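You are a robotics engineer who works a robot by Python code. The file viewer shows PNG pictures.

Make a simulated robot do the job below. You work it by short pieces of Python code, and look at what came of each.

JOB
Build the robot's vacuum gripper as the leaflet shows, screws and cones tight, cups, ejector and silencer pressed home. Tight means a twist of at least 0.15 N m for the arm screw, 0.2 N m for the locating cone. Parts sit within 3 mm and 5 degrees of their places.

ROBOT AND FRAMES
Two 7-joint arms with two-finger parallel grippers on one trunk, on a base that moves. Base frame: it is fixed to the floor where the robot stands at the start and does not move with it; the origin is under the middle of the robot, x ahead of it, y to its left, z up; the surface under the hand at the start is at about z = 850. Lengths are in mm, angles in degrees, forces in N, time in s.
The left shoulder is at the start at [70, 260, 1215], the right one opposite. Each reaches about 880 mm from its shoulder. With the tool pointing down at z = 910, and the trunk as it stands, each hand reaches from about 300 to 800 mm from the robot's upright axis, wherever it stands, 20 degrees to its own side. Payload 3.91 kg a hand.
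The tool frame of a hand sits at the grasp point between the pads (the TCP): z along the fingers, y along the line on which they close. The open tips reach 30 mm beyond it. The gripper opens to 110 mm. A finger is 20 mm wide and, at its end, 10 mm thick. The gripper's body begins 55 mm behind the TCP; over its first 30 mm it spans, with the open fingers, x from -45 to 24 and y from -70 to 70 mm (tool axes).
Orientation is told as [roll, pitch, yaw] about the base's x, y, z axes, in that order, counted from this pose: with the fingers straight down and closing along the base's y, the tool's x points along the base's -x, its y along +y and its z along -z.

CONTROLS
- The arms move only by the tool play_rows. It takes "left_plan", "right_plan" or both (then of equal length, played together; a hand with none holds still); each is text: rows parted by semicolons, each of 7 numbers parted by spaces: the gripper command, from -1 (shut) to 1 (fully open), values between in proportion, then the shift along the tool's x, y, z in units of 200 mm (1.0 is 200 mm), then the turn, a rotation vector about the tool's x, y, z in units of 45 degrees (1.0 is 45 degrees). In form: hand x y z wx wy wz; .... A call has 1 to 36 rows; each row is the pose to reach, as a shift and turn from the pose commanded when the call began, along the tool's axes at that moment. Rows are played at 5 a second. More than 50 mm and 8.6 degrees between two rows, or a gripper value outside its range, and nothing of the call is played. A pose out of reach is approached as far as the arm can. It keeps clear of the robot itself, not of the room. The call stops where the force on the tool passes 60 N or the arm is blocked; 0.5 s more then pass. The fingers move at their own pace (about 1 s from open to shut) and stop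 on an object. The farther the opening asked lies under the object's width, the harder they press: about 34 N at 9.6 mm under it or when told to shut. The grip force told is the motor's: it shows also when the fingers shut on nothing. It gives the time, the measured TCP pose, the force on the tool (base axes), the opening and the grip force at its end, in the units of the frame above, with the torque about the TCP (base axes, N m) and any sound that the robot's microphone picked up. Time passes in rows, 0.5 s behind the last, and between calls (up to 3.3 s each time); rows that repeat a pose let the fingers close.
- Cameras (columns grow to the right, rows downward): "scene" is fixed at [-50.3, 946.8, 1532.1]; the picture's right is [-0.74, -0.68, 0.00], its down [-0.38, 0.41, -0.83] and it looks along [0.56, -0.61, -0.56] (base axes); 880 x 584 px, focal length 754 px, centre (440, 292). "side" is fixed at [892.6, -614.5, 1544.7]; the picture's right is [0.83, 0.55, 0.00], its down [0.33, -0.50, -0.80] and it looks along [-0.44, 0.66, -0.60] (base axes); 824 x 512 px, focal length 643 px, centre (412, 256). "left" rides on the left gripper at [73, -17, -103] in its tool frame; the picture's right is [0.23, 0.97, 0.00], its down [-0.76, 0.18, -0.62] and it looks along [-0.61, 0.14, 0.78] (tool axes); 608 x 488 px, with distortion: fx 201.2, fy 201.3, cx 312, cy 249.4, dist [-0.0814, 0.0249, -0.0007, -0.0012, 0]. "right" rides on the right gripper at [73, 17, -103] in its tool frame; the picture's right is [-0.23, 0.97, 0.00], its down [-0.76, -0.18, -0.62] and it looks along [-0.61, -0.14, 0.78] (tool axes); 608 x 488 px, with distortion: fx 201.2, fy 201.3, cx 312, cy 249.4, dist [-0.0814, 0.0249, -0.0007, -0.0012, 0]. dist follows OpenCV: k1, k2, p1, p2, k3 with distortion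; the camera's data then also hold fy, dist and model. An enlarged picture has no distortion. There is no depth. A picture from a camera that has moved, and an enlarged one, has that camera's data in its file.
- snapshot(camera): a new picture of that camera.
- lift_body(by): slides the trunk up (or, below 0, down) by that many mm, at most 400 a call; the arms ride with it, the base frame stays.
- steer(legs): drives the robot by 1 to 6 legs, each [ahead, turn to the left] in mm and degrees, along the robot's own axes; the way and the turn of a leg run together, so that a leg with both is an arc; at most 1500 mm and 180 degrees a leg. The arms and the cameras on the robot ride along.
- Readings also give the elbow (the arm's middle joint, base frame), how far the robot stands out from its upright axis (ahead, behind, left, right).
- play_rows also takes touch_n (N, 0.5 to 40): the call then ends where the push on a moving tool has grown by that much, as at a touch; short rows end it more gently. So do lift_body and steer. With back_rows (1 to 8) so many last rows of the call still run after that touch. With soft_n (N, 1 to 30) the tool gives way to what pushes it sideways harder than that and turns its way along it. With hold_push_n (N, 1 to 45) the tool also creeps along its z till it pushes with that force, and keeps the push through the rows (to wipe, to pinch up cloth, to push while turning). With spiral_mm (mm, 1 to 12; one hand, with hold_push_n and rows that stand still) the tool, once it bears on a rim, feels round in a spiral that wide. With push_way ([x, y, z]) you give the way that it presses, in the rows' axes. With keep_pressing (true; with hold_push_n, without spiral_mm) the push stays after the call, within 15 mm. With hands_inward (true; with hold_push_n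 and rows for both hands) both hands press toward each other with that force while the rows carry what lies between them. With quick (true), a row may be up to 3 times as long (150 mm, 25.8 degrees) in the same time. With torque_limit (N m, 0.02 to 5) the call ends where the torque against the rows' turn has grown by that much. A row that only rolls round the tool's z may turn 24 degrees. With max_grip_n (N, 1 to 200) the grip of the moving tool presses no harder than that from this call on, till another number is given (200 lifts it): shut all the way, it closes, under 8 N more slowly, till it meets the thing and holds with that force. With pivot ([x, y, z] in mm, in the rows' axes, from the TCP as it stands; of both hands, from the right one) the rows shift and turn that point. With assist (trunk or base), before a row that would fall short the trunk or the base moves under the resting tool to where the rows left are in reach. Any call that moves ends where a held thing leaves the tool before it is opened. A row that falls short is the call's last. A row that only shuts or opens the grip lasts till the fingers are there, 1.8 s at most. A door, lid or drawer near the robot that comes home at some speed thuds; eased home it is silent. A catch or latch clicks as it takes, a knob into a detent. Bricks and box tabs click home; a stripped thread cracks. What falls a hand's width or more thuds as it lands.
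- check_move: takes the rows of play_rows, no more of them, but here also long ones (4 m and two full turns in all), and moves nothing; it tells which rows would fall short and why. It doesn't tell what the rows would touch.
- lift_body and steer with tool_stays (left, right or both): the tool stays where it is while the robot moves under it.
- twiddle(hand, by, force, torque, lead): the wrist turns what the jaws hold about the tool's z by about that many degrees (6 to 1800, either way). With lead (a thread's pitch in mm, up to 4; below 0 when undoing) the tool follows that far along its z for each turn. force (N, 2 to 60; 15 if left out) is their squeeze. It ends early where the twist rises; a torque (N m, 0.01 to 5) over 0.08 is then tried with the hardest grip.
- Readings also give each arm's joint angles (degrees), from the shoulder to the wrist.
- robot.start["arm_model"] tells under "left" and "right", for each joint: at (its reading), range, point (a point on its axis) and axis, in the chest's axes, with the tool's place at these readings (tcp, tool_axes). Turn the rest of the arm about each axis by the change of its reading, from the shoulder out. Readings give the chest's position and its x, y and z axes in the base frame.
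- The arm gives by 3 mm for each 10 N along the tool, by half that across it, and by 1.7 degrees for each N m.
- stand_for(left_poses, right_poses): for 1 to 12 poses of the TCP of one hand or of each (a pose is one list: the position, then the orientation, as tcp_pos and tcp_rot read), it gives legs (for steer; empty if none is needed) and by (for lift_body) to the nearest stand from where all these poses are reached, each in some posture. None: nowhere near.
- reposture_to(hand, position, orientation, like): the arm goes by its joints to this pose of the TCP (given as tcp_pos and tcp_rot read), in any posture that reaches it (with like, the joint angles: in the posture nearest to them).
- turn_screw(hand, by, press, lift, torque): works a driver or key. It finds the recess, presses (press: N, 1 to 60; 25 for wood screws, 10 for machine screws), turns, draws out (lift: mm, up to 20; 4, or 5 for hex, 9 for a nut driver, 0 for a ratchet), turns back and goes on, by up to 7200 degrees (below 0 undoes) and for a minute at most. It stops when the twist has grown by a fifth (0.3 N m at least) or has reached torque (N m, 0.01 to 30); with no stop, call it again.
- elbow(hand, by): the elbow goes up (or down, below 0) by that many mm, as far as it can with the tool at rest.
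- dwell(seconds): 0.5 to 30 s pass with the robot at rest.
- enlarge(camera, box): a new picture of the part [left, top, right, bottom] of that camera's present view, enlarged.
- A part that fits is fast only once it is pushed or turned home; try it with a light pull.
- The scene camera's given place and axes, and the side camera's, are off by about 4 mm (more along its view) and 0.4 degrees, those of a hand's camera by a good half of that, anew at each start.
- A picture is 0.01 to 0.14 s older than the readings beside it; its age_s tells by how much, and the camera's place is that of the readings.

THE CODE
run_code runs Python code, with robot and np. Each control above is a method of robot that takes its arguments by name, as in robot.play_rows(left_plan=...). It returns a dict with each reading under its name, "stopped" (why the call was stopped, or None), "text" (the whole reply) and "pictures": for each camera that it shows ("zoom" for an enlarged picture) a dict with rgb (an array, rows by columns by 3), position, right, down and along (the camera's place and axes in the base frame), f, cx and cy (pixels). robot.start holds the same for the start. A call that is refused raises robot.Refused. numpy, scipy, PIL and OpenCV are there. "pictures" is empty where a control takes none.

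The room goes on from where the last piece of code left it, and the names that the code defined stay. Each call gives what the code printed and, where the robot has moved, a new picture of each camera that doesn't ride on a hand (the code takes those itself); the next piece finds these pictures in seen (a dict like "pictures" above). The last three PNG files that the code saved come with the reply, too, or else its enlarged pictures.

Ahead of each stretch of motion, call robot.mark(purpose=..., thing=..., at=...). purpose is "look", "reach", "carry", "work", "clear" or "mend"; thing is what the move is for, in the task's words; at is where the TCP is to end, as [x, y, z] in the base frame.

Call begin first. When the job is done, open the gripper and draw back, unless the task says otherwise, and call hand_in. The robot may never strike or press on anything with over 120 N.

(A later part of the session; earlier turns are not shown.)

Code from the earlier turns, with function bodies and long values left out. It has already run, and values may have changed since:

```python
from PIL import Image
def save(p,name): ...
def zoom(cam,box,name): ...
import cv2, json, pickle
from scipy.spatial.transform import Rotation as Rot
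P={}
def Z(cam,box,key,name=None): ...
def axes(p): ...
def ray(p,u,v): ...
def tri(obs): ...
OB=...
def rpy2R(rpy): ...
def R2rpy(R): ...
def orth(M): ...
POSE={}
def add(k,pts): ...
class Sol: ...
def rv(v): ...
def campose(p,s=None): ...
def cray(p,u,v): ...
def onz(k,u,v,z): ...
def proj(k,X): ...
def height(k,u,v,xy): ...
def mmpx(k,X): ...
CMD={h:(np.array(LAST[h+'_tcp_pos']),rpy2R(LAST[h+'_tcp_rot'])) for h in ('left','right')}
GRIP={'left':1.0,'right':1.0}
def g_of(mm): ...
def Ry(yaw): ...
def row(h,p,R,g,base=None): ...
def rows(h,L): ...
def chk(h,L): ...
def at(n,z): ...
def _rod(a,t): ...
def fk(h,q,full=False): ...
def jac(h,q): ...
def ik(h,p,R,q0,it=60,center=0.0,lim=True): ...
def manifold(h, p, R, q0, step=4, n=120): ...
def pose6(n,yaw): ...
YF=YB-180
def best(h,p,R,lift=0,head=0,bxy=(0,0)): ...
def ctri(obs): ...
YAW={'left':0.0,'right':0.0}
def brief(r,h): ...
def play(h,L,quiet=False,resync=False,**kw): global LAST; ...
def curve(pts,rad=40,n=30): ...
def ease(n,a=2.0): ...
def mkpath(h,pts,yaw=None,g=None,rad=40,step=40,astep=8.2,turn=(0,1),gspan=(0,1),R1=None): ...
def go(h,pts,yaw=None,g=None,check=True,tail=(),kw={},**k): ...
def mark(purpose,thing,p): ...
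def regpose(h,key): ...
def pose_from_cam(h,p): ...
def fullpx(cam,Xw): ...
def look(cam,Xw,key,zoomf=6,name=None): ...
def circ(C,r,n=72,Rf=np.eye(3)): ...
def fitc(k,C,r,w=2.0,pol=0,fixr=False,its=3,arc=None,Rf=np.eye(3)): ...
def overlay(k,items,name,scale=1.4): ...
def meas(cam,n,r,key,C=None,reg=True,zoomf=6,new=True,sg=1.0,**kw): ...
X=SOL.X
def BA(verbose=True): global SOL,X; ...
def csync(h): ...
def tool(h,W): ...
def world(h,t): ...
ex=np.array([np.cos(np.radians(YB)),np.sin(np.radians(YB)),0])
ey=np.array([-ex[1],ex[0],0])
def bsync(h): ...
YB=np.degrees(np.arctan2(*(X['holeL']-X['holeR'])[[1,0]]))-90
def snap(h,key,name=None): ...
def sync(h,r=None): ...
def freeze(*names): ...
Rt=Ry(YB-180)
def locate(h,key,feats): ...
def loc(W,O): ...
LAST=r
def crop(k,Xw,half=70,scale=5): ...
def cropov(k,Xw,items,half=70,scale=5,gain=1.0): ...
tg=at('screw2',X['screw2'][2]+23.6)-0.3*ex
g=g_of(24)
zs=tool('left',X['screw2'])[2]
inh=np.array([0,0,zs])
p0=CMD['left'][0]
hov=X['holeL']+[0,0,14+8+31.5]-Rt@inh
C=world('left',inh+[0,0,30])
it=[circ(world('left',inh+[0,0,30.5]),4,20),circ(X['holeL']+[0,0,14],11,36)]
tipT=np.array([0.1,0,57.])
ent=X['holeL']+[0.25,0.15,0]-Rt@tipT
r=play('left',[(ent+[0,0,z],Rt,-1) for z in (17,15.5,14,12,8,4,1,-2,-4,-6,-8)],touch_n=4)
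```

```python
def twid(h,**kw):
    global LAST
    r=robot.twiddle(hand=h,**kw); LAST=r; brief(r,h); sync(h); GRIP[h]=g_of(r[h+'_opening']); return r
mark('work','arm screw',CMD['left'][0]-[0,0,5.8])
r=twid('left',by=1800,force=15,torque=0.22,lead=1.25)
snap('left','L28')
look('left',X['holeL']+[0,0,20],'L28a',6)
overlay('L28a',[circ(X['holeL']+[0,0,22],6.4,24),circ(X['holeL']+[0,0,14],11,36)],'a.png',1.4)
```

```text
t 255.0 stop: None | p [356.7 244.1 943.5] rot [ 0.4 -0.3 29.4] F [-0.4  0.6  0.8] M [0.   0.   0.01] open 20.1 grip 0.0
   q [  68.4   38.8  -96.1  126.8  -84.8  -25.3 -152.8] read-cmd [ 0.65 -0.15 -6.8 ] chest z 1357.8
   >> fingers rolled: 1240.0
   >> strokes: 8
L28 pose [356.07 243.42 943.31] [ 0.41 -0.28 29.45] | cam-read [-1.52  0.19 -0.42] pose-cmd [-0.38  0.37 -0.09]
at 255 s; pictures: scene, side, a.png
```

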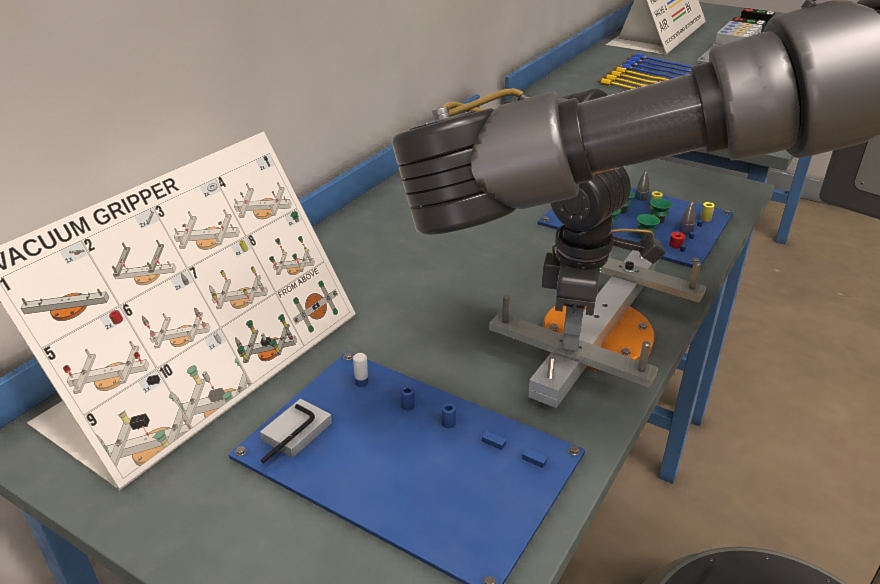

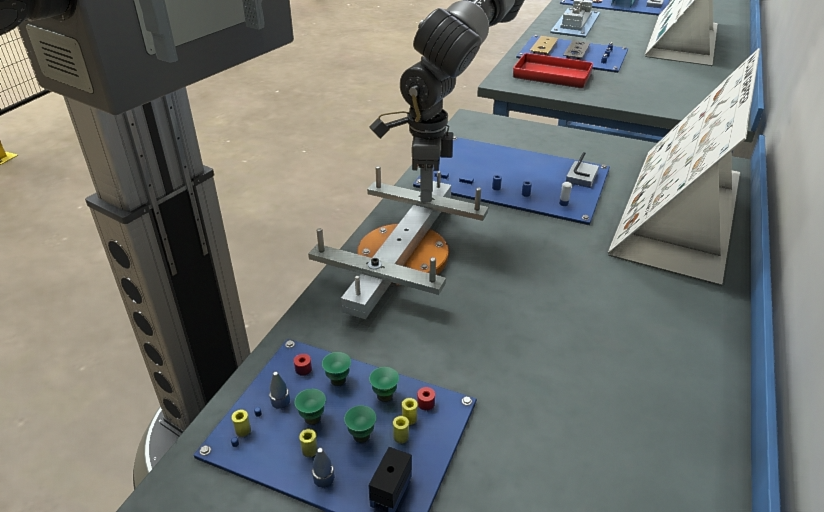

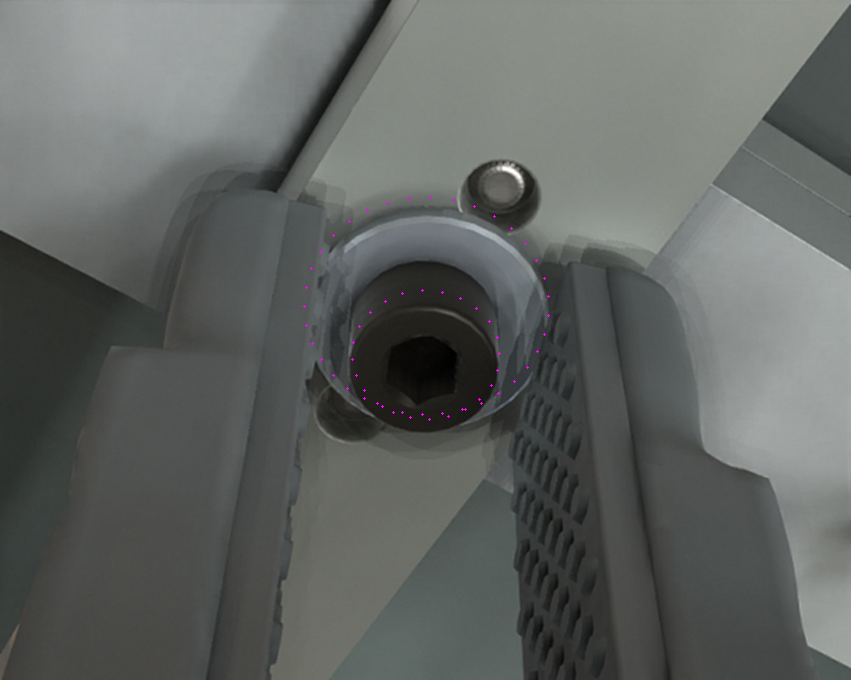

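```python
mark('work','arm screw',CMD['left'][0]-[0,0,.5])
r=twid('left',by=720,force=15,torque=0.22,lead=0.6)
snap('left','L29')
C=X['holeL']+[0,0,18]
look('left',C,'L29a',6)
overlay('L29a',[circ(X['holeL']+[0,0,22],6.4,24),circ(X['holeL']+[0,0,14],11,36)],'a.png',1.4)
look('scene',C,'sceneB',6);look('side',C,'sideB',6)
it=[circ(X['holeL']+[0,0,22],6.4,24),circ(X['holeL']+[0,0,14],11,36)]
Image.fromarray(np.hstack([cropov(k,C,it,60,5,1.5) for k in ('sceneB','sideB')])).save('b.png')
```

```text
t 298.2 stop: it turns too hard, or the strokes slip, at about 0.18 N m | p [356.6 246.5 943. ] rot [ 0.3 -0.4 54.6] F [ 0.  -0.1  0.2] M [ 0.01 -0.03  0.  ] open 20.4 grip 0.0
   q [  68.4   39.   -96.3  126.5  -84.3  -25.4 -128.2] read-cmd [ 0.15  3.45 -0.4 ] chest z 1357.8
   >> fingers rolled: 302.0
   >> strokes: 5
   >> stopped: it turns too hard, or the strokes slip, at about 0.18 N m
L29 pose [356.55 245.15 942.42] [ 0.16 -0.28 54.66] | cam-read [ 0.41 -2.05 -1.7 ] pose-cmd [ 0.2  -0.3  -0.48]
at 298 s; pictures: scene, side, a.png, b.png
```

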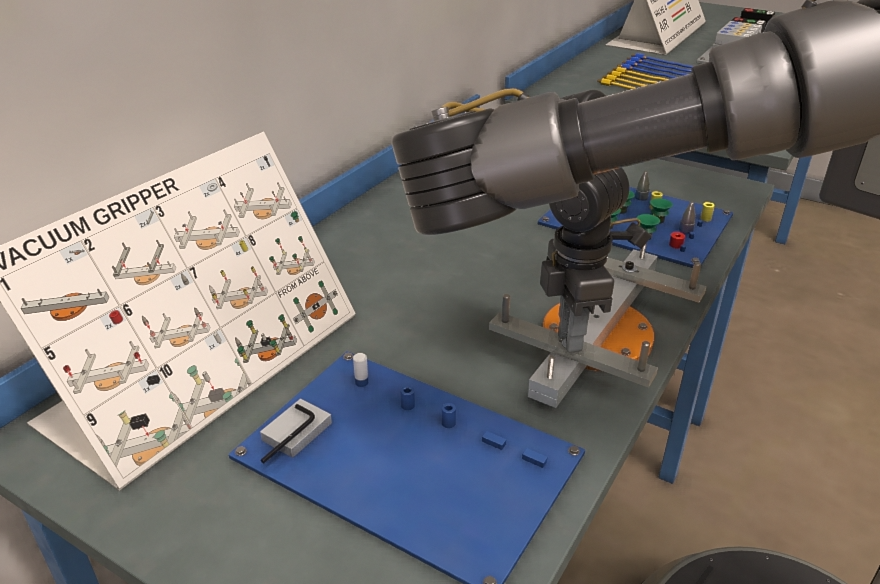

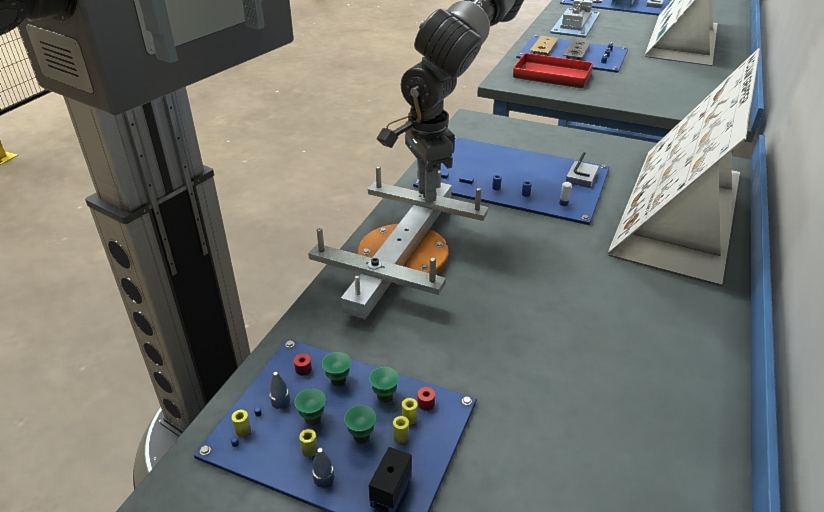

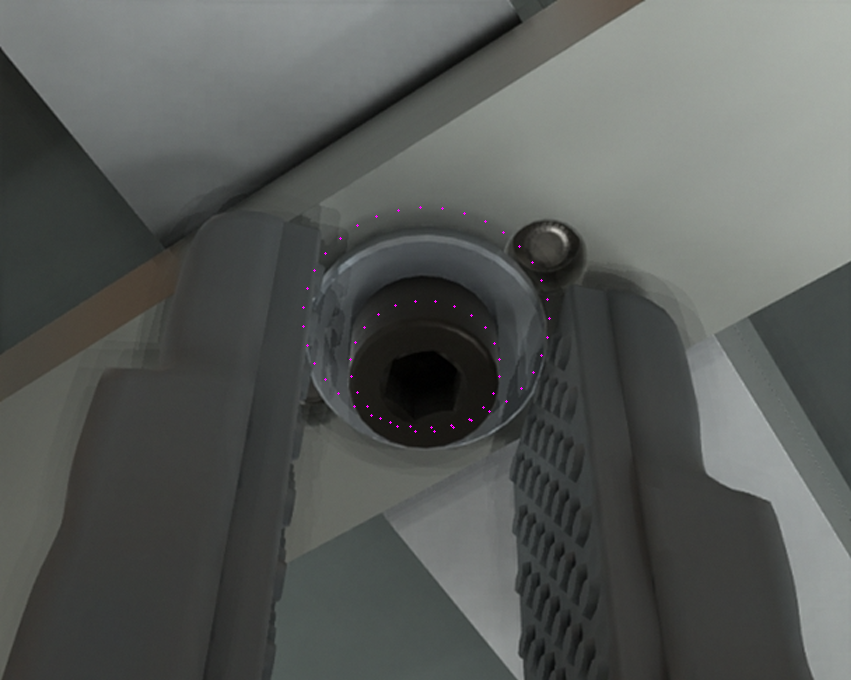

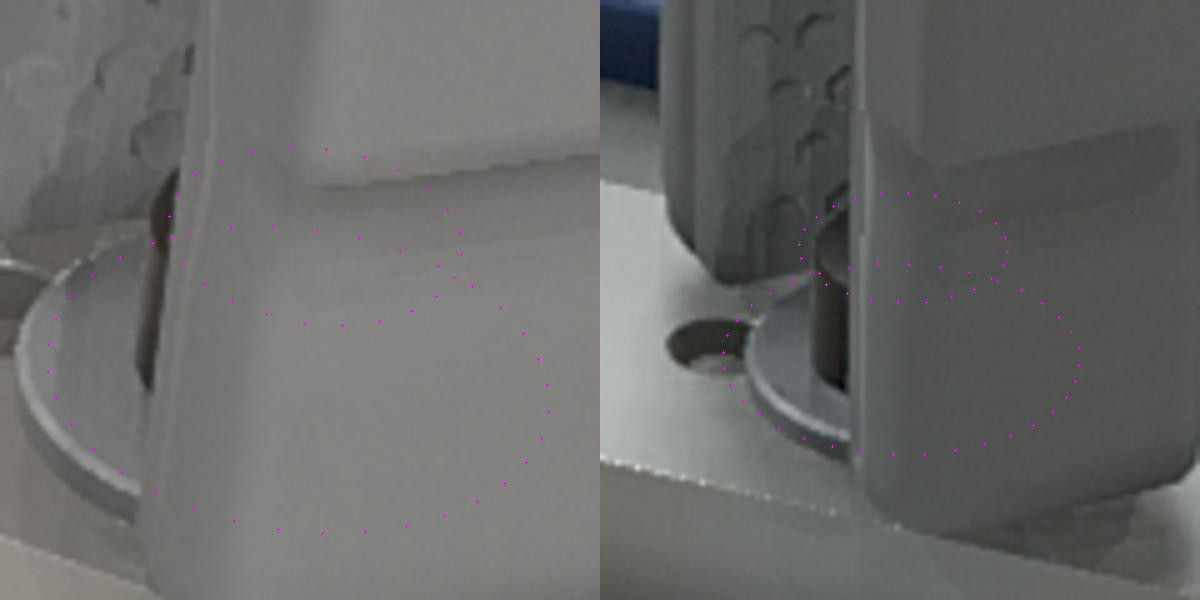

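```python
YAW['left']=54.6-360
for n,rr,pol in (('ejL',4.35,1),('ejR',4.35,1),('studL',2.7,-1),('studR',2.7,-1)):
    for cam in ('side','scene','left'):
        try: meas(cam,n,rr,'tmp_'+cam,pol=pol,reg=False,w=2)
        except Exception as e: print(n,cam,e)
look('side',X['ejL'],'sideB',4)
overlay('sideB',[circ(X[n],4.35,16) for n in ('ejL','ejR','fb_pp','fb_pm','fb_mm','fb_mp')]+[circ(X[n],2.7,12) for n in ('studL','studR')],'a.png',1.5)
```

```text
ejL tmp_side [373.37 151.04 897.66] d [0.2  0.21] r 4.38 e 0.04
ejL tmp_scene [373.34 151.02 897.66] d [0.17 0.2 ] r 4.36 e 0.06
ejL tmp_left [373.54 152.25 897.66] d [0.36 1.42] r 4.44 e 0.02
ejR tmp_side [379.26 119.58 897.67] d [0.02 0.12] r 4.38 e 0.05
ejR tmp_scene [379.61 121.66 897.67] d [0.36 2.2 ] r 4.07 e 0.18
ejR tmp_left [379.45 120.75 897.67] d [0.21 1.29] r 4.46 e 0.02
studL tmp_side [344.81 304.7  931.51] d [1.16 0.81] r 2.47 e 0.12
studL tmp_scene [345.84 303.91 931.51] d [2.19 0.03] r 3.86 e 0.13
studL tmp_left [343.08 304.57 931.51] d [-0.57  0.69] r 2.80 e 0.15
studR tmp_side [407.77 -33.44 931.53] d [-1.07  0.05] r 2.69 e 0.03
studR tmp_scene [408.76 -33.68 931.53] d [-0.07 -0.18] r 2.30 e 0.18
studR tmp_left [407.56 -34.11 931.53] d [-1.28 -0.62] r 2.99 e 0.43
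at 298 s; pictures: a.png
```

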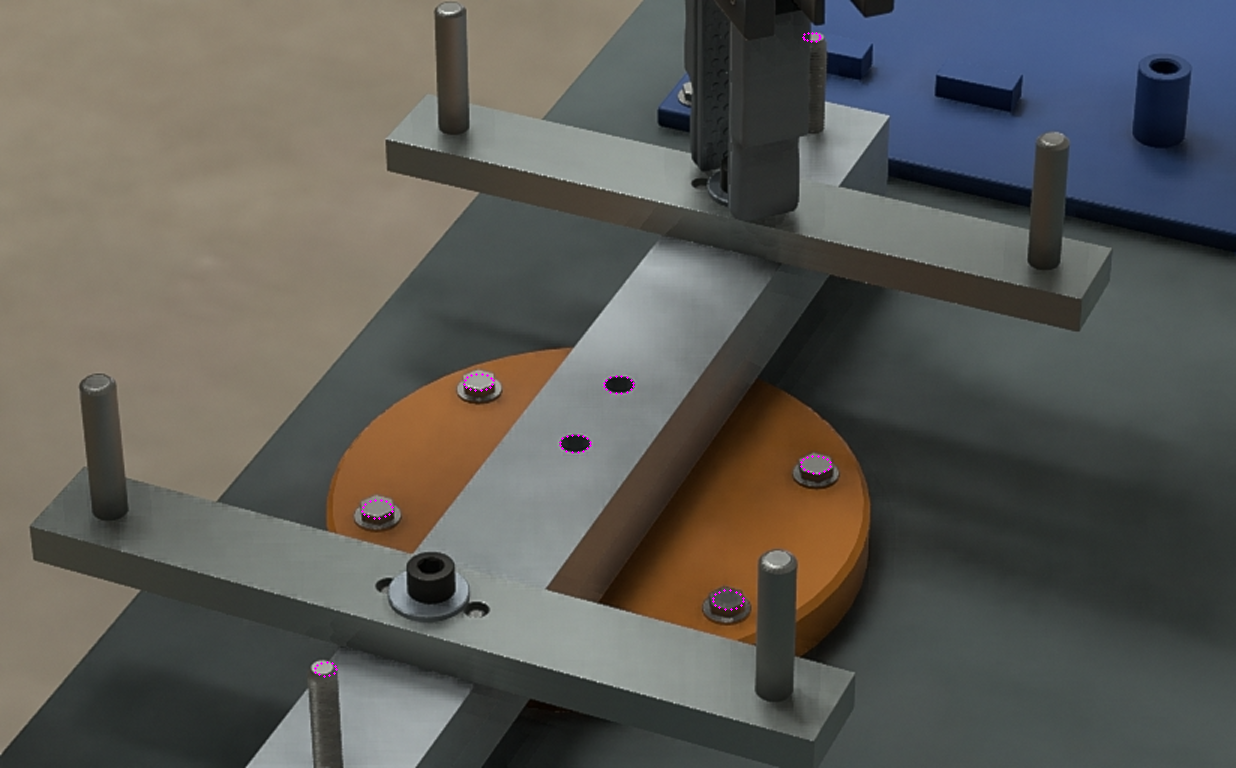

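```python
def same(k0,k):
    p=P[k0]; f0=P[p['cam']+'0']; s=p['f']/f0['f']; H,W,_=p['rgb'].shape
    l=f0['cx']-p['cx']/s; t=f0['cy']-p['cy']/s
    return Z(p['cam'],[l,t,l+W/s,t+H/s],k)
p=same('sideA1','tmpA'); print(p['cx'],p['cy'],p['f'],P['sideA1']['cx'],P['sideA1']['cy'],P['sideA1']['f'])
a=P['sideA1']['rgb'].astype(float).mean(2); b=p['rgb'].astype(float).mean(2)
Image.fromarray(np.dstack([a,b,b]).astype(np.uint8)).resize((1648,1024),Image.BICUBIC).save('a.png')
```

```text
629.6 165.1 3857.6 629.6 165.1 3857.6
at 298 s; pictures: a.png
```

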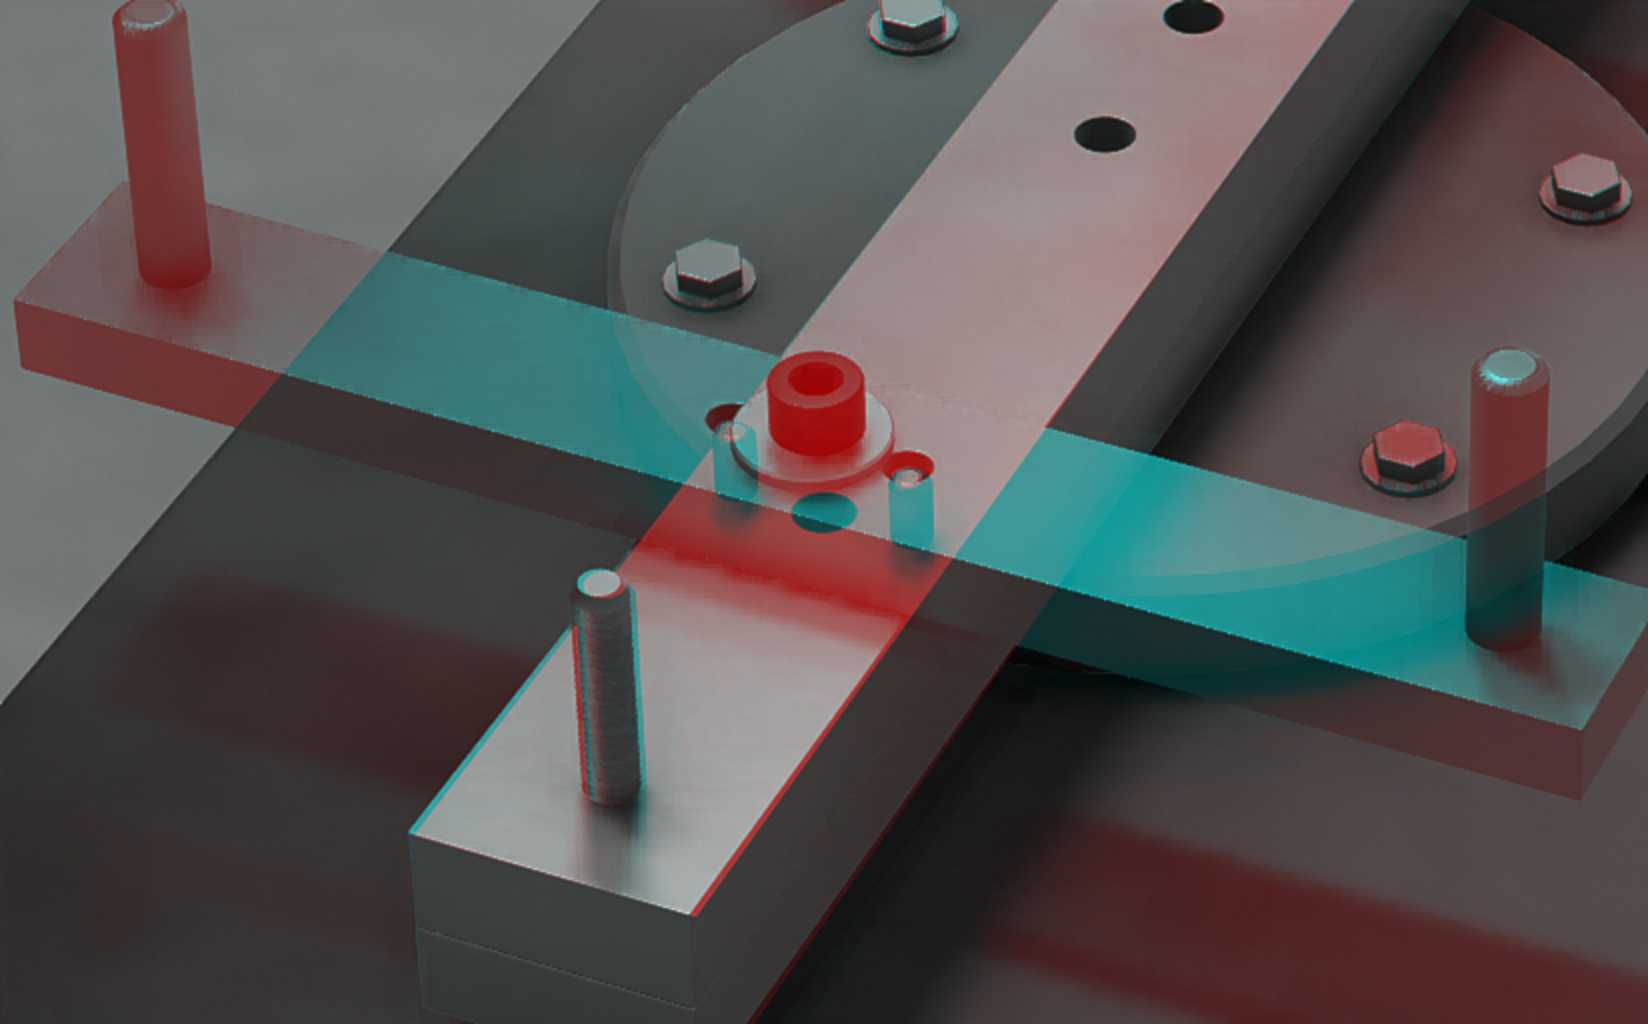

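```python
BEAMN=['holeL','holeR','ejL','ejR','studL','studR','fb_pp','fb_pm','fb_mm','fb_mp']
B0={n:X[n].copy() for n in BEAMN}; BC=(B0['holeL']+B0['holeR'])/2; YB0=YB
freeze(*BEAMN)
BEAM=dict(dx=0.1,dy=0.15,dyaw=-0.36)
def bpt(n):
    p=B0[n] if isinstance(n,str) else np.array(n)
    return BC+Rot.from_euler('z',BEAM['dyaw'],degrees=True).apply(p-BC)+[BEAM['dx'],BEAM['dy'],0]
hd=onz('L29a',424/1.4,382/1.4,919.7); print('head',hd,'in tool',tool('left',hd),'beam says',bpt('holeL'),'pose',POSE['L29']['p'])
bsync('left'); p0,Rc=CMD['left']
tg=np.array([hd[0],hd[1],p0[2]+0.3]); y0=YAW['left']
mark('work','arm screw',tg)
g=GRIP['left']
L=[(p0+(tg-p0)*min(1,(i+1)/4),Ry(y0+8*(i+1)),g) for i in range(6)]; y1=y0+48
L+=[(tg,Ry(y1),-1)]+[(tg,Ry(y1-4*(i+1)),-1) for i in range(6)]+[(tg,Ry(y1-24),-1)]*2
print(chk('left',L))
r=play('left',L); YAW['left']=y1-24
print(r.get('left_mean force'))
```

```text
head [355.87 244.47 919.7 ] in tool [ 1.06  0.1  22.72] beam says [356.06 243.45 897.67] pose [356.55 245.15 942.42]
every row is in reach
t 301.9 stop: None | p [356.6 245.  943.2] rot [ 0.  -0.3 78.9] F [0.3 0.6 0.4] M [-0.02  0.    0.02] open 12.0 grip 33.8
   q [  80.4   36.3 -114.9  126.9  -69.6  -24.4 -103. ] read-cmd [0.73 0.53 0.48] chest z 1358.0
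   >> left joints allow a turn about the tool's z of: [70.0, -270.0]
[-0.28, -0.06, -0.02]
at 302 s; pictures: scene, side
```

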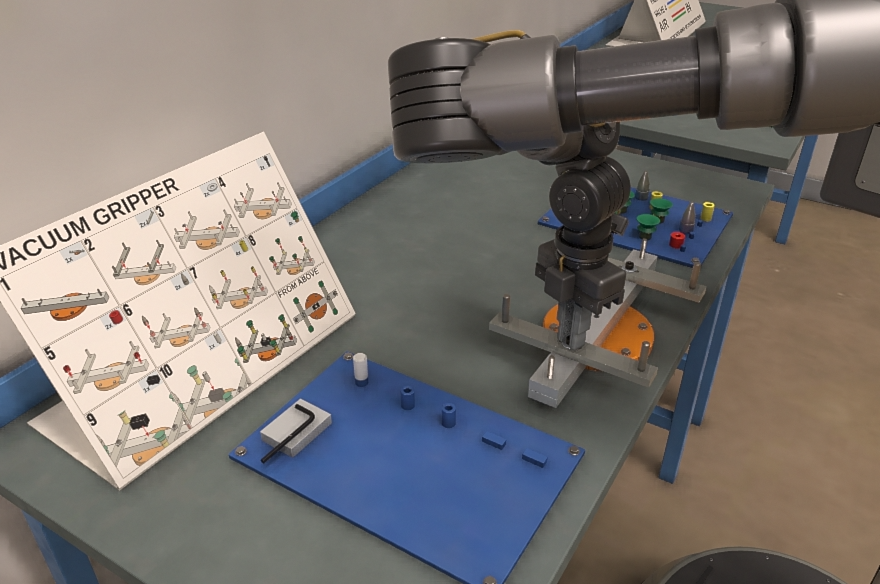

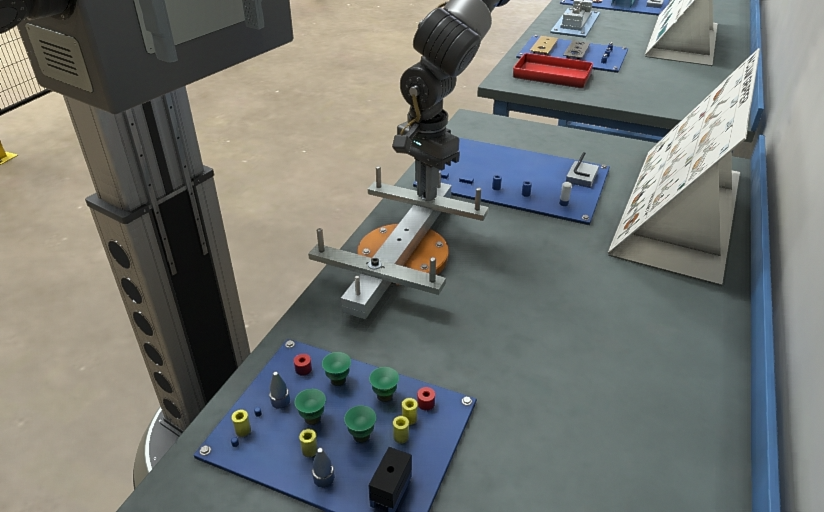

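```python
snap('left','L30')
look('left',np.r_[hd[:2],919.7],'L30a',6)
def rectify(k,C,half=14,n=500,gain=1.8):
    s=np.linspace(-half,half,n); U,V=np.meshgrid(s,s)
    W=np.array(C)+np.c_[-V.ravel(),-U.ravel(),0*U.ravel()]  # up=+x, left=+y
    uv=proj(k,W).astype(np.float32); im=cv2.remap(P[k]['rgb'],uv[:,0].reshape(n,n),uv[:,1].reshape(n,n),cv2.INTER_CUBIC)
    return (255*(im/255.)**(1/gain)).astype(np.uint8)
Image.fromarray(np.hstack([rectify(k,np.r_[hd[:2],919.7],9,420,2.2) for k in ('L28a','L29a','L30a')])).save('a.png')
```

```text
L30 pose [356.21 243.65 942.98] [-0.02 -0.31 78.92] | cam-read [-0.72 -2.05 -0.51] pose-cmd [ 0.34 -0.82  0.26]
at 302 s; pictures: a.png
```

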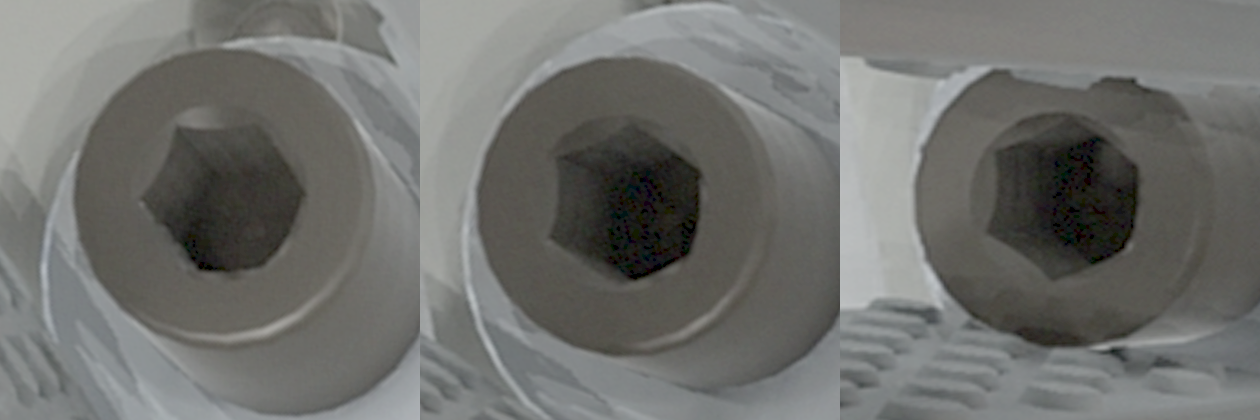

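```python
p0,Rc=CMD['left']; y1=YAW['left']
mark('work','arm screw',p0)
r=play('left',[(p0,Ry(y1-6*(i+1)),-1) for i in range(4)],torque_limit=0.19)
YAW['left']=r['left_tcp_rot'][2]-360
snap('left','L31'); look('left',np.r_[hd[:2],919.7],'L31a',6)
Image.fromarray(np.hstack([rectify(k,np.r_[hd[:2],919.7],9,420,2.2) for k in ('L29a','L30a','L31a')])).save('a.png')
```

```text
t 303.1 stop: None | p [356.8 245.2 943.2] rot [ 0.  -0.2 54.9] F [ 0.  -0.2  1. ] M [ 0.02 -0.01  0.13] open 11.7 grip 34.4
   q [  81.6   36.1 -116.   127.5  -68.8  -24.1 -126.6] read-cmd [0.93 0.73 0.48] chest z 1354.7
   >> left joints allow a turn about the tool's z of: [40.0, -300.0]
L31 pose [356.1  244.01 943.13] [-0.04 -0.32 54.99] | cam-read [-1.75 -1.53 -0.  ] pose-cmd [ 0.23 -0.46  0.41]
at 303 s; pictures: scene, side, a.png
```

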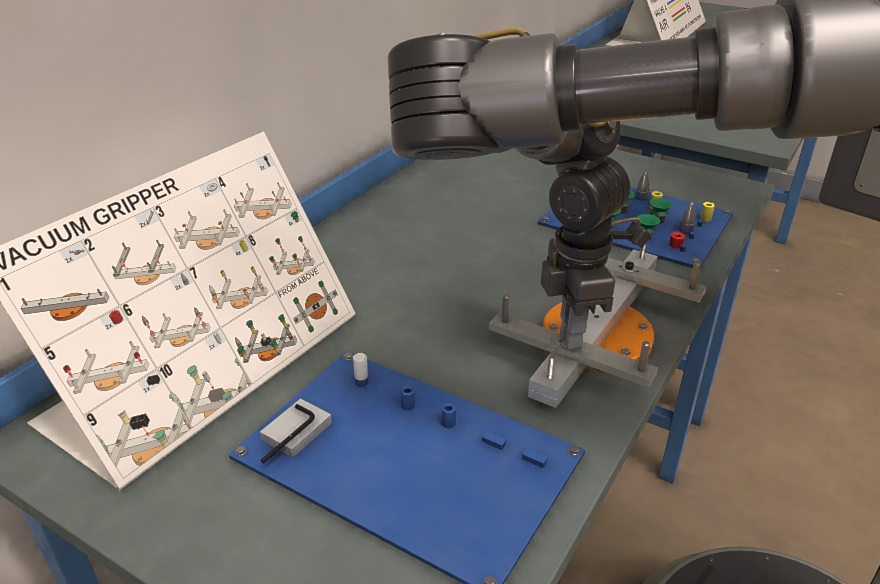

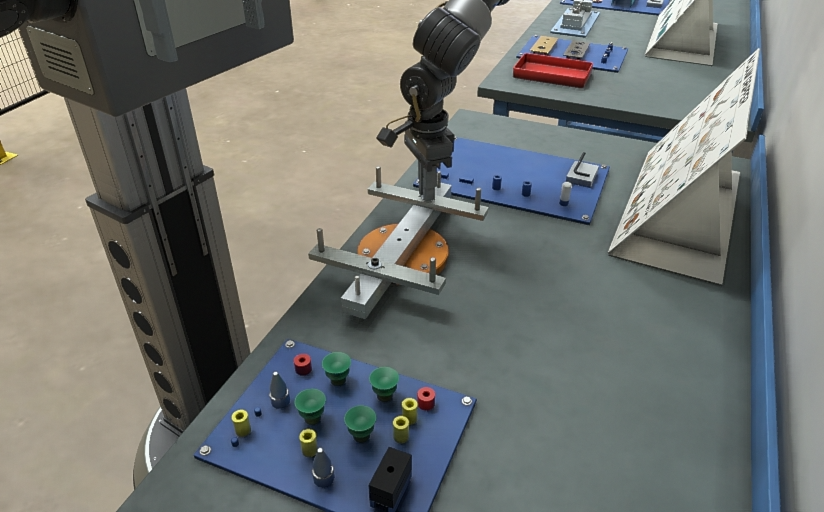

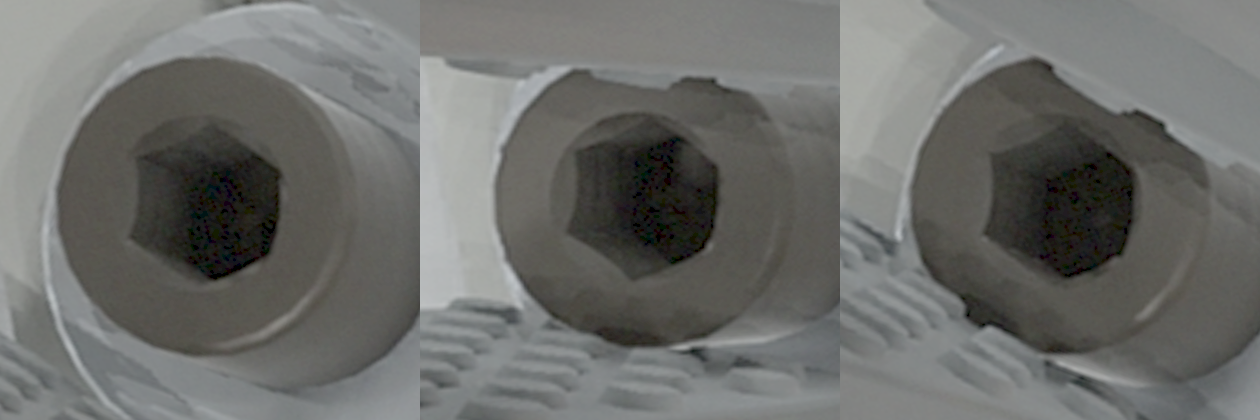

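```python
mark('work','arm screw',CMD['left'][0])
r=twid('left',by=60,force=60,torque=0.25,lead=0.3)
snap('left','L32'); look('left',np.r_[hd[:2],919.7],'L32a',6)
Image.fromarray(np.hstack([rectify(k,np.r_[hd[:2],919.7],9,420,2.2) for k in ('L29a','L31a','L32a')])).save('a.png')
```

```text
t 315.5 stop: None | p [356.2 244.5 943.2] rot [ 0.  -0.3 40. ] F [0.5 0.  0.3] M [ 0.   -0.02 -0.01] open 20.0 grip 0.1
   q [  72.    38.7 -101.2  127.2  -80.5  -25.1 -142.1] read-cmd [0.33 0.03 0.48] chest z 1354.7
   >> fingers rolled: 60.0
   >> strokes: 1
L32 pose [356.07 243.81 942.84] [-0.04 -0.34 40.07] | cam-read [ 0.14  0.15 -0.97] pose-cmd [ 0.12  0.36 -0.26]
at 316 s; pictures: scene, side, a.png
```

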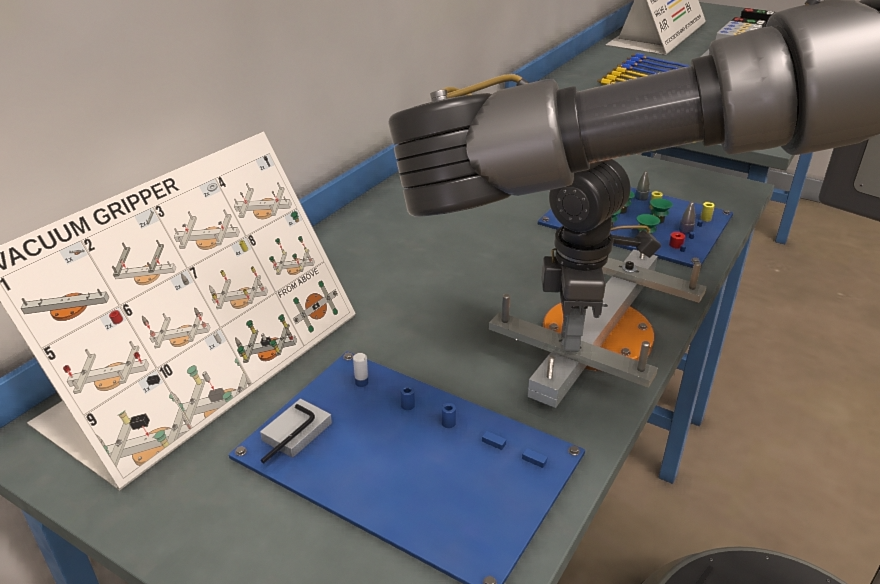

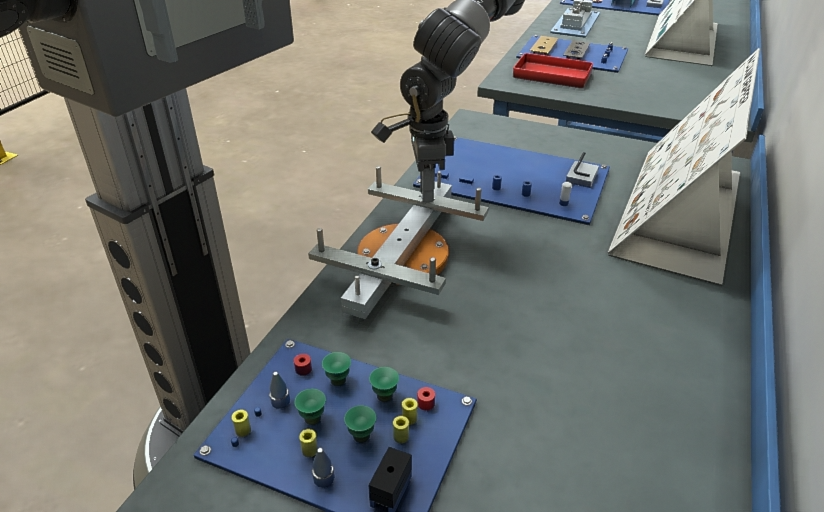

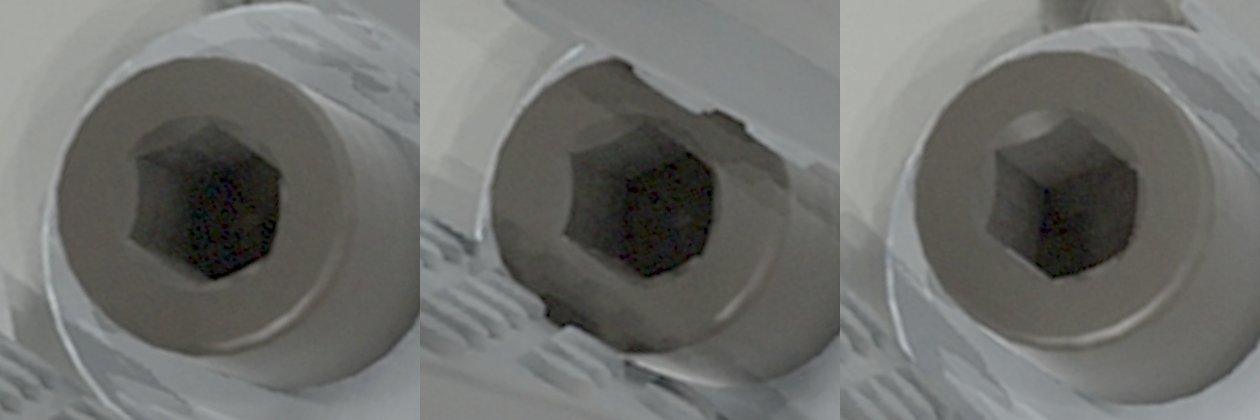

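```python
YAW['left']=40.0-360
bsync('left'); p0,Rc=CMD['left']; y1=R2rpy(Rc)[2]-360
mark('work','arm screw',p0)
rot=lambda a:Rot.from_euler('z',-a,degrees=True).as_matrix()@Rc
r=play('left',[(p0,Rc,-1)]+[(p0,rot(a),-1) for a in (5,10,15,20)],torque_limit=0.165)
YAW['left']=r['left_tcp_rot'][2]-360
snap('left','L33'); look('left',np.r_[hd[:2],919.7],'L33a',6)
Image.fromarray(np.hstack([rectify(k,np.r_[hd[:2],919.7],9,420,2.2) for k in ('L29a','L32a','L33a')])).save('a.png')
```

```text
t 317.2 stop: stopped in row 3 (left hand): the torque grew by the amount asked; the commanded pose is now the measured one | p [357.5 244.9 944.2] rot [-0.1 -0.3 37.9] F [0.1 0.1 0.5] M [-0.03  0.05 -0.03] open 11.7 grip 34.1
   q [  72.8   38.6 -102.2  127.3  -79.7  -24.8 -144.1] read-cmd [1.43 1.09 1.36] chest z 1354.5
   >> left joints allow a turn about the tool's z of: [20.0, -310.0]
   >> stopped in row 3 (left hand): the torque grew by the amount asked; the commanded pose is now the measured one
L33 pose [356.65 243.75 943.73] [-0.06 -0.31 38.03] | cam-read [-2.26 -1.38 -1.32] pose-cmd [-0.6  -0.1  -0.37]
at 317 s; pictures: scene, side, a.png
```

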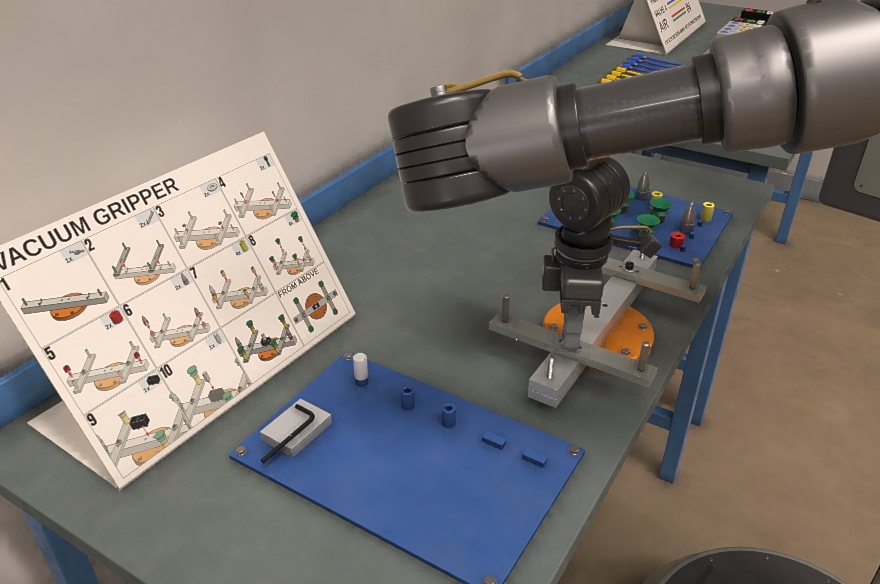

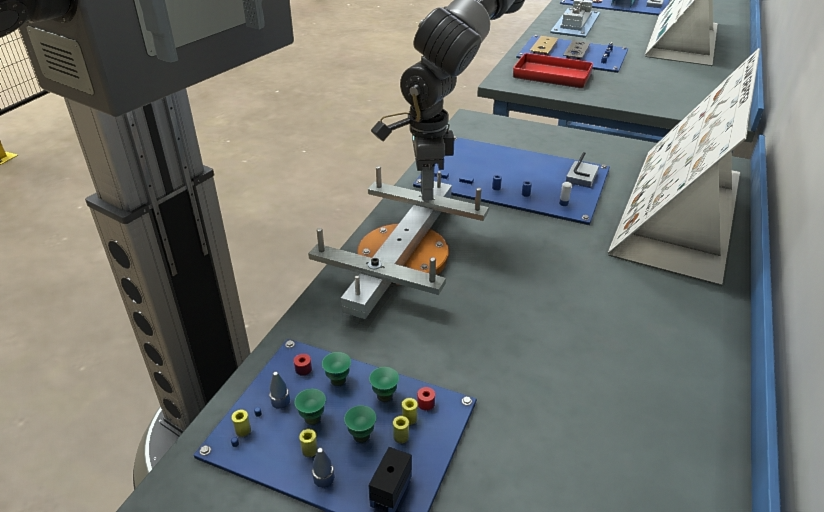

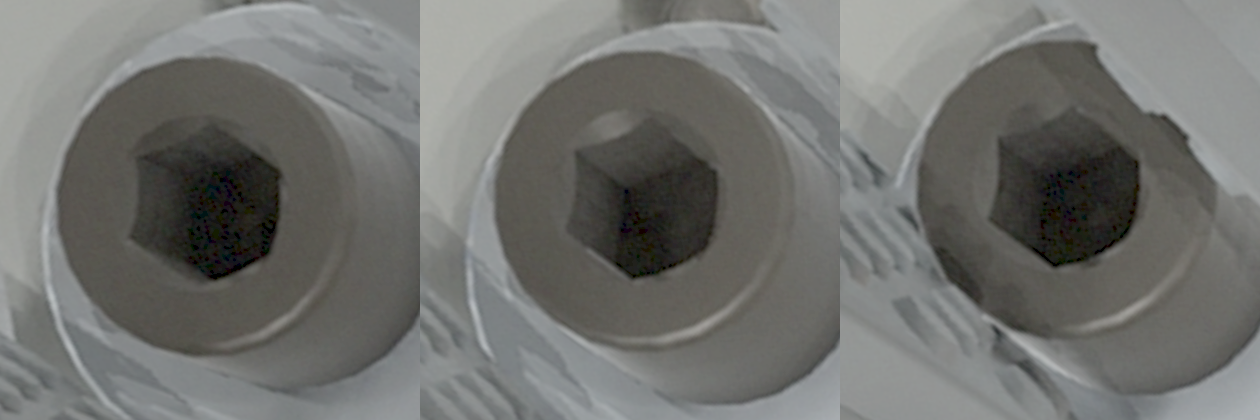

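```python
TT={'red1':at('red1',890),'red2':at('red2',890),'cone1':at('cone1',892),'cone2':at('cone2',892),'yel1':at('yel1',895),'ej':at('ej',910),'cup1':at('cup1',900),
'studL':bpt('studL')+[0,0,10],'studL_hi':bpt('studL')+[0,0,90],'studR':bpt('studR')+[0,0,10],'studR_hi':bpt('studR')+[0,0,90]}
for s,a in (('L',1),('R',-1)):
    for t,b in (('n',-1),('f',1)):
        TT['p'+s+t]=bpt(BC+110*a*ey+98*b*ex)+[0,0,55]; TT['p'+s+t+'_hi']=TT['p'+s+t]+[0,0,70]
for lift,head in ((143,30),(190,28),(190,32)):
    print('R lift',lift,'head',head)
    for n,p in TT.items():
        b=best('right',p,Ry(YF),lift,head); print('  ',n,(int(b[0]),np.round(b[1]).astype(int).tolist()) if b else None)
```

```text
R lift 143 head 30
   red1 (15, [53, 62, -96, 129, -68, -37, -11])
   red2 (28, [79, 52, -118, 97, -54, -10, -28])
   cone1 (17, [31, 73, -72, 127, -65, -35, -28])
   cone2 (32, [68, 77, -109, 104, -52, -14, -48])
   yel1 (18, [-10, 80, -33, 126, -58, -32, -43])
   ej (28, [78, 68, -114, 90, -56, -5, -49])
   cup1 (21, [71, 60, -113, 122, -59, -28, -15])
   studL (7, [77, -15, -105, 69, -75, -7, 14])
   studL_hi (8, [89, -15, -105, 78, -76, 2, 23])
   studR (13, [82, 33, -119, 130, -68, -27, 22])
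   studR_hi (4, [108, 23, -140, 140, -48, -19, 31])
   pLn (8, [80, -14, -109, 99, -75, -12, 42])
   pLn_hi (8, [92, -14, -107, 107, -72, -3, 49])
   pLf (17, [85, -5, -114, 72, -66, 2, 7])
   pLf_hi (18, [95, -4, -115, 80, -66, 10, 14])
   pRn (5, [92, -1, -139, 138, -51, -32, 56])
   pRn_hi (-2, [113, -13, -148, 146, -28, -28, 58])
   pRf (23, [89, 27, -120, 109, -61, -11, 9])
   pRf_hi (23, [101, 27, -123, 117, -61, -3, 15])
R lift 190 head 28
   red1 (24, [52, 57, -103, 119, -57, -38, -20])
   red2 (31, [71, 47, -113, 87, -53, -11, -34])
   cone1 (26, [32, 68, -78, 118, -58, -36, -36])
   cone2 (37, [63, 70, -109, 96, -46, -13, -50])
   yel1 (27, [-1, 73, -43, 117, -56, -34, -50])
   ej (32, [72, 61, -114, 83, -50, -4, -51])
   cup1 (30, [66, 55, -114, 113, -53, -29, -22])
   studL (4, [65, -18, -93, 54, -79, -22, -2])
   studL_hi (5, [81, -17, -103, 70, -77, -4, 15])
   studR (21, [79, 29, -125, 122, -58, -29, 14])
   studR_hi (11, [96, 25, -133, 133, -55, -22, 26])
   pLn (7, [74, -15, -112, 91, -73, -16, 34])
   pLn_hi (7, [83, -15, -107, 100, -76, -10, 42])
   pLf (14, [77, -9, -111, 60, -67, -2, -2])
   pLf_hi (15, [87, -7, -113, 71, -68, 5, 7])
   pRn (14, [77, 7, -128, 130, -66, -34, 46])
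   pRn_hi (4, [99, -5, -140, 140, -46, -29, 56])
   pRf (25, [83, 23, -122, 102, -57, -12, 4])
   pRf_hi (22, [95, 23, -124, 110, -58, -7, 11])
R lift 190 head 32
   red1 (22, [40, 63, -90, 121, -59, -40, -22])
   red2 (33, [70, 53, -113, 91, -51, -13, -33])
   cone1 (24, [9, 70, -54, 119, -59, -38, -39])
   cone2 (40, [56, 75, -104, 98, -44, -14, -51])
   yel1 (25, [-17, 76, -33, 118, -48, -34, -52])
   ej (34, [67, 68, -108, 85, -50, -6, -52])
   cup1 (28, [60, 61, -108, 116, -53, -31, -23])
   studL (9, [70, -13, -102, 63, -75, -15, 8])
   studL_hi (10, [84, -13, -107, 77, -73, -2, 21])
   studR (19, [75, 35, -120, 124, -63, -32, 16])
   studR_hi (7, [98, 27, -139, 136, -51, -25, 28])
   pLn (11, [74, -12, -112, 94, -73, -17, 38])
   pLn_hi (9, [86, -13, -111, 104, -71, -9, 47])
   pLf (19, [80, -3, -115, 68, -63, -1, 5])
   pLf_hi (20, [90, -2, -117, 78, -63, 5, 13])
   pRn (11, [74, 11, -125, 132, -72, -37, 51])
   pRn_hi (1, [100, -7, -146, 142, -40, -34, 59])
   pRf (24, [83, 28, -122, 106, -57, -15, 6])
   pRf_hi (21, [95, 28, -125, 114, -58, -9, 13])
at 317 s; pictures: none, as the robot has not moved
```

```python
p0,Rc=CMD['left']
park=np.array([275,500,1005.]); mark('clear','arm screw',park)
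play('left',[(p0,Rc,g_of(26))],quiet=True)
r=go('left',[[p0[0],p0[1],1005],park],yaw=YB-180,g=g_of(32),gspan=(.3,.8),rad=50,turn=(.05,1))
mark('reach','red spacer',at('red1',930))
LAST=robot.lift_body(by=52); brief(LAST,'left')
LAST=robot.steer(legs=[[0,29]]); brief(LAST,'left'); brief(LAST,'right'); print(LAST['robot x, y, heading'],LAST['trunk travel left (down, up)'])
for h in ('left','right'): sync(h)
YAW['left']=YB-180+29; YAW['right']=29.
snap('right','R1','a.png')
```

```text
t 322.4 stop: None | p [ 273.   501.4 1003.6] rot [   0.2    0.1 -168.8] F [0.6 0.7 0.1] M [ 0.02 -0.02  0.  ] open 31.5 grip 0.1
   q [  95.8   90.2 -117.3  129.3  -72.9  -13.3  -41.7] read-cmd [-2.   1.4 -1.4] chest z 1353.3
   >> left joints allow a turn about the tool's z of: [130.0, -210.0]
t 323.7 stop: None | p [ 272.9  500.1 1054. ] rot [   0.1    0.  -169. ] F [-0.3  0.1  0.4] M [ 0.02  0.   -0.01] open 31.5 grip 0.0
   q [  96.9   90.1 -118.7  129.2  -72.6  -13.5  -41.9] read-cmd [-2.1  0.1 49. ] chest z 1406.0
t 325.7 stop: None | p [  -4.9  570.6 1058. ] rot [   0.2    0.  -139.9] F [ 0.3  0.  -0.9] M [-0.02 -0.01  0.  ] open 31.5 grip 0.0
   q [  96.9   90.  -118.4  129.3  -72.8  -13.4  -41.8] read-cmd [-279.9   70.6   53. ] chest z 1407.0
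t 325.7 stop: None | p [ 387.1   21.5 1395.7] rot [ 0.  -0.1 29.2] F [-0.1  0.2  0.5] M [ 0.03 -0.02  0.01] open 110.0 grip 0.2
   q [ 138.5   29.4  -93.7  131.8  -74.1   44.5 -162.4] read-cmd [ 38.7 190.9  52.4] chest z 1407.0
[-0.8, 1.0, 29.0] [-917.0, 23.0]
R1 pose [ 387.03   21.92 1394.44] [ 0.16 -0.12 29.15] | cam-read [-0.22 -0.23 -1.4 ] pose-cmd [-0.07 -0.28 -0.06]
at 326 s; pictures: scene, side, a.png
```

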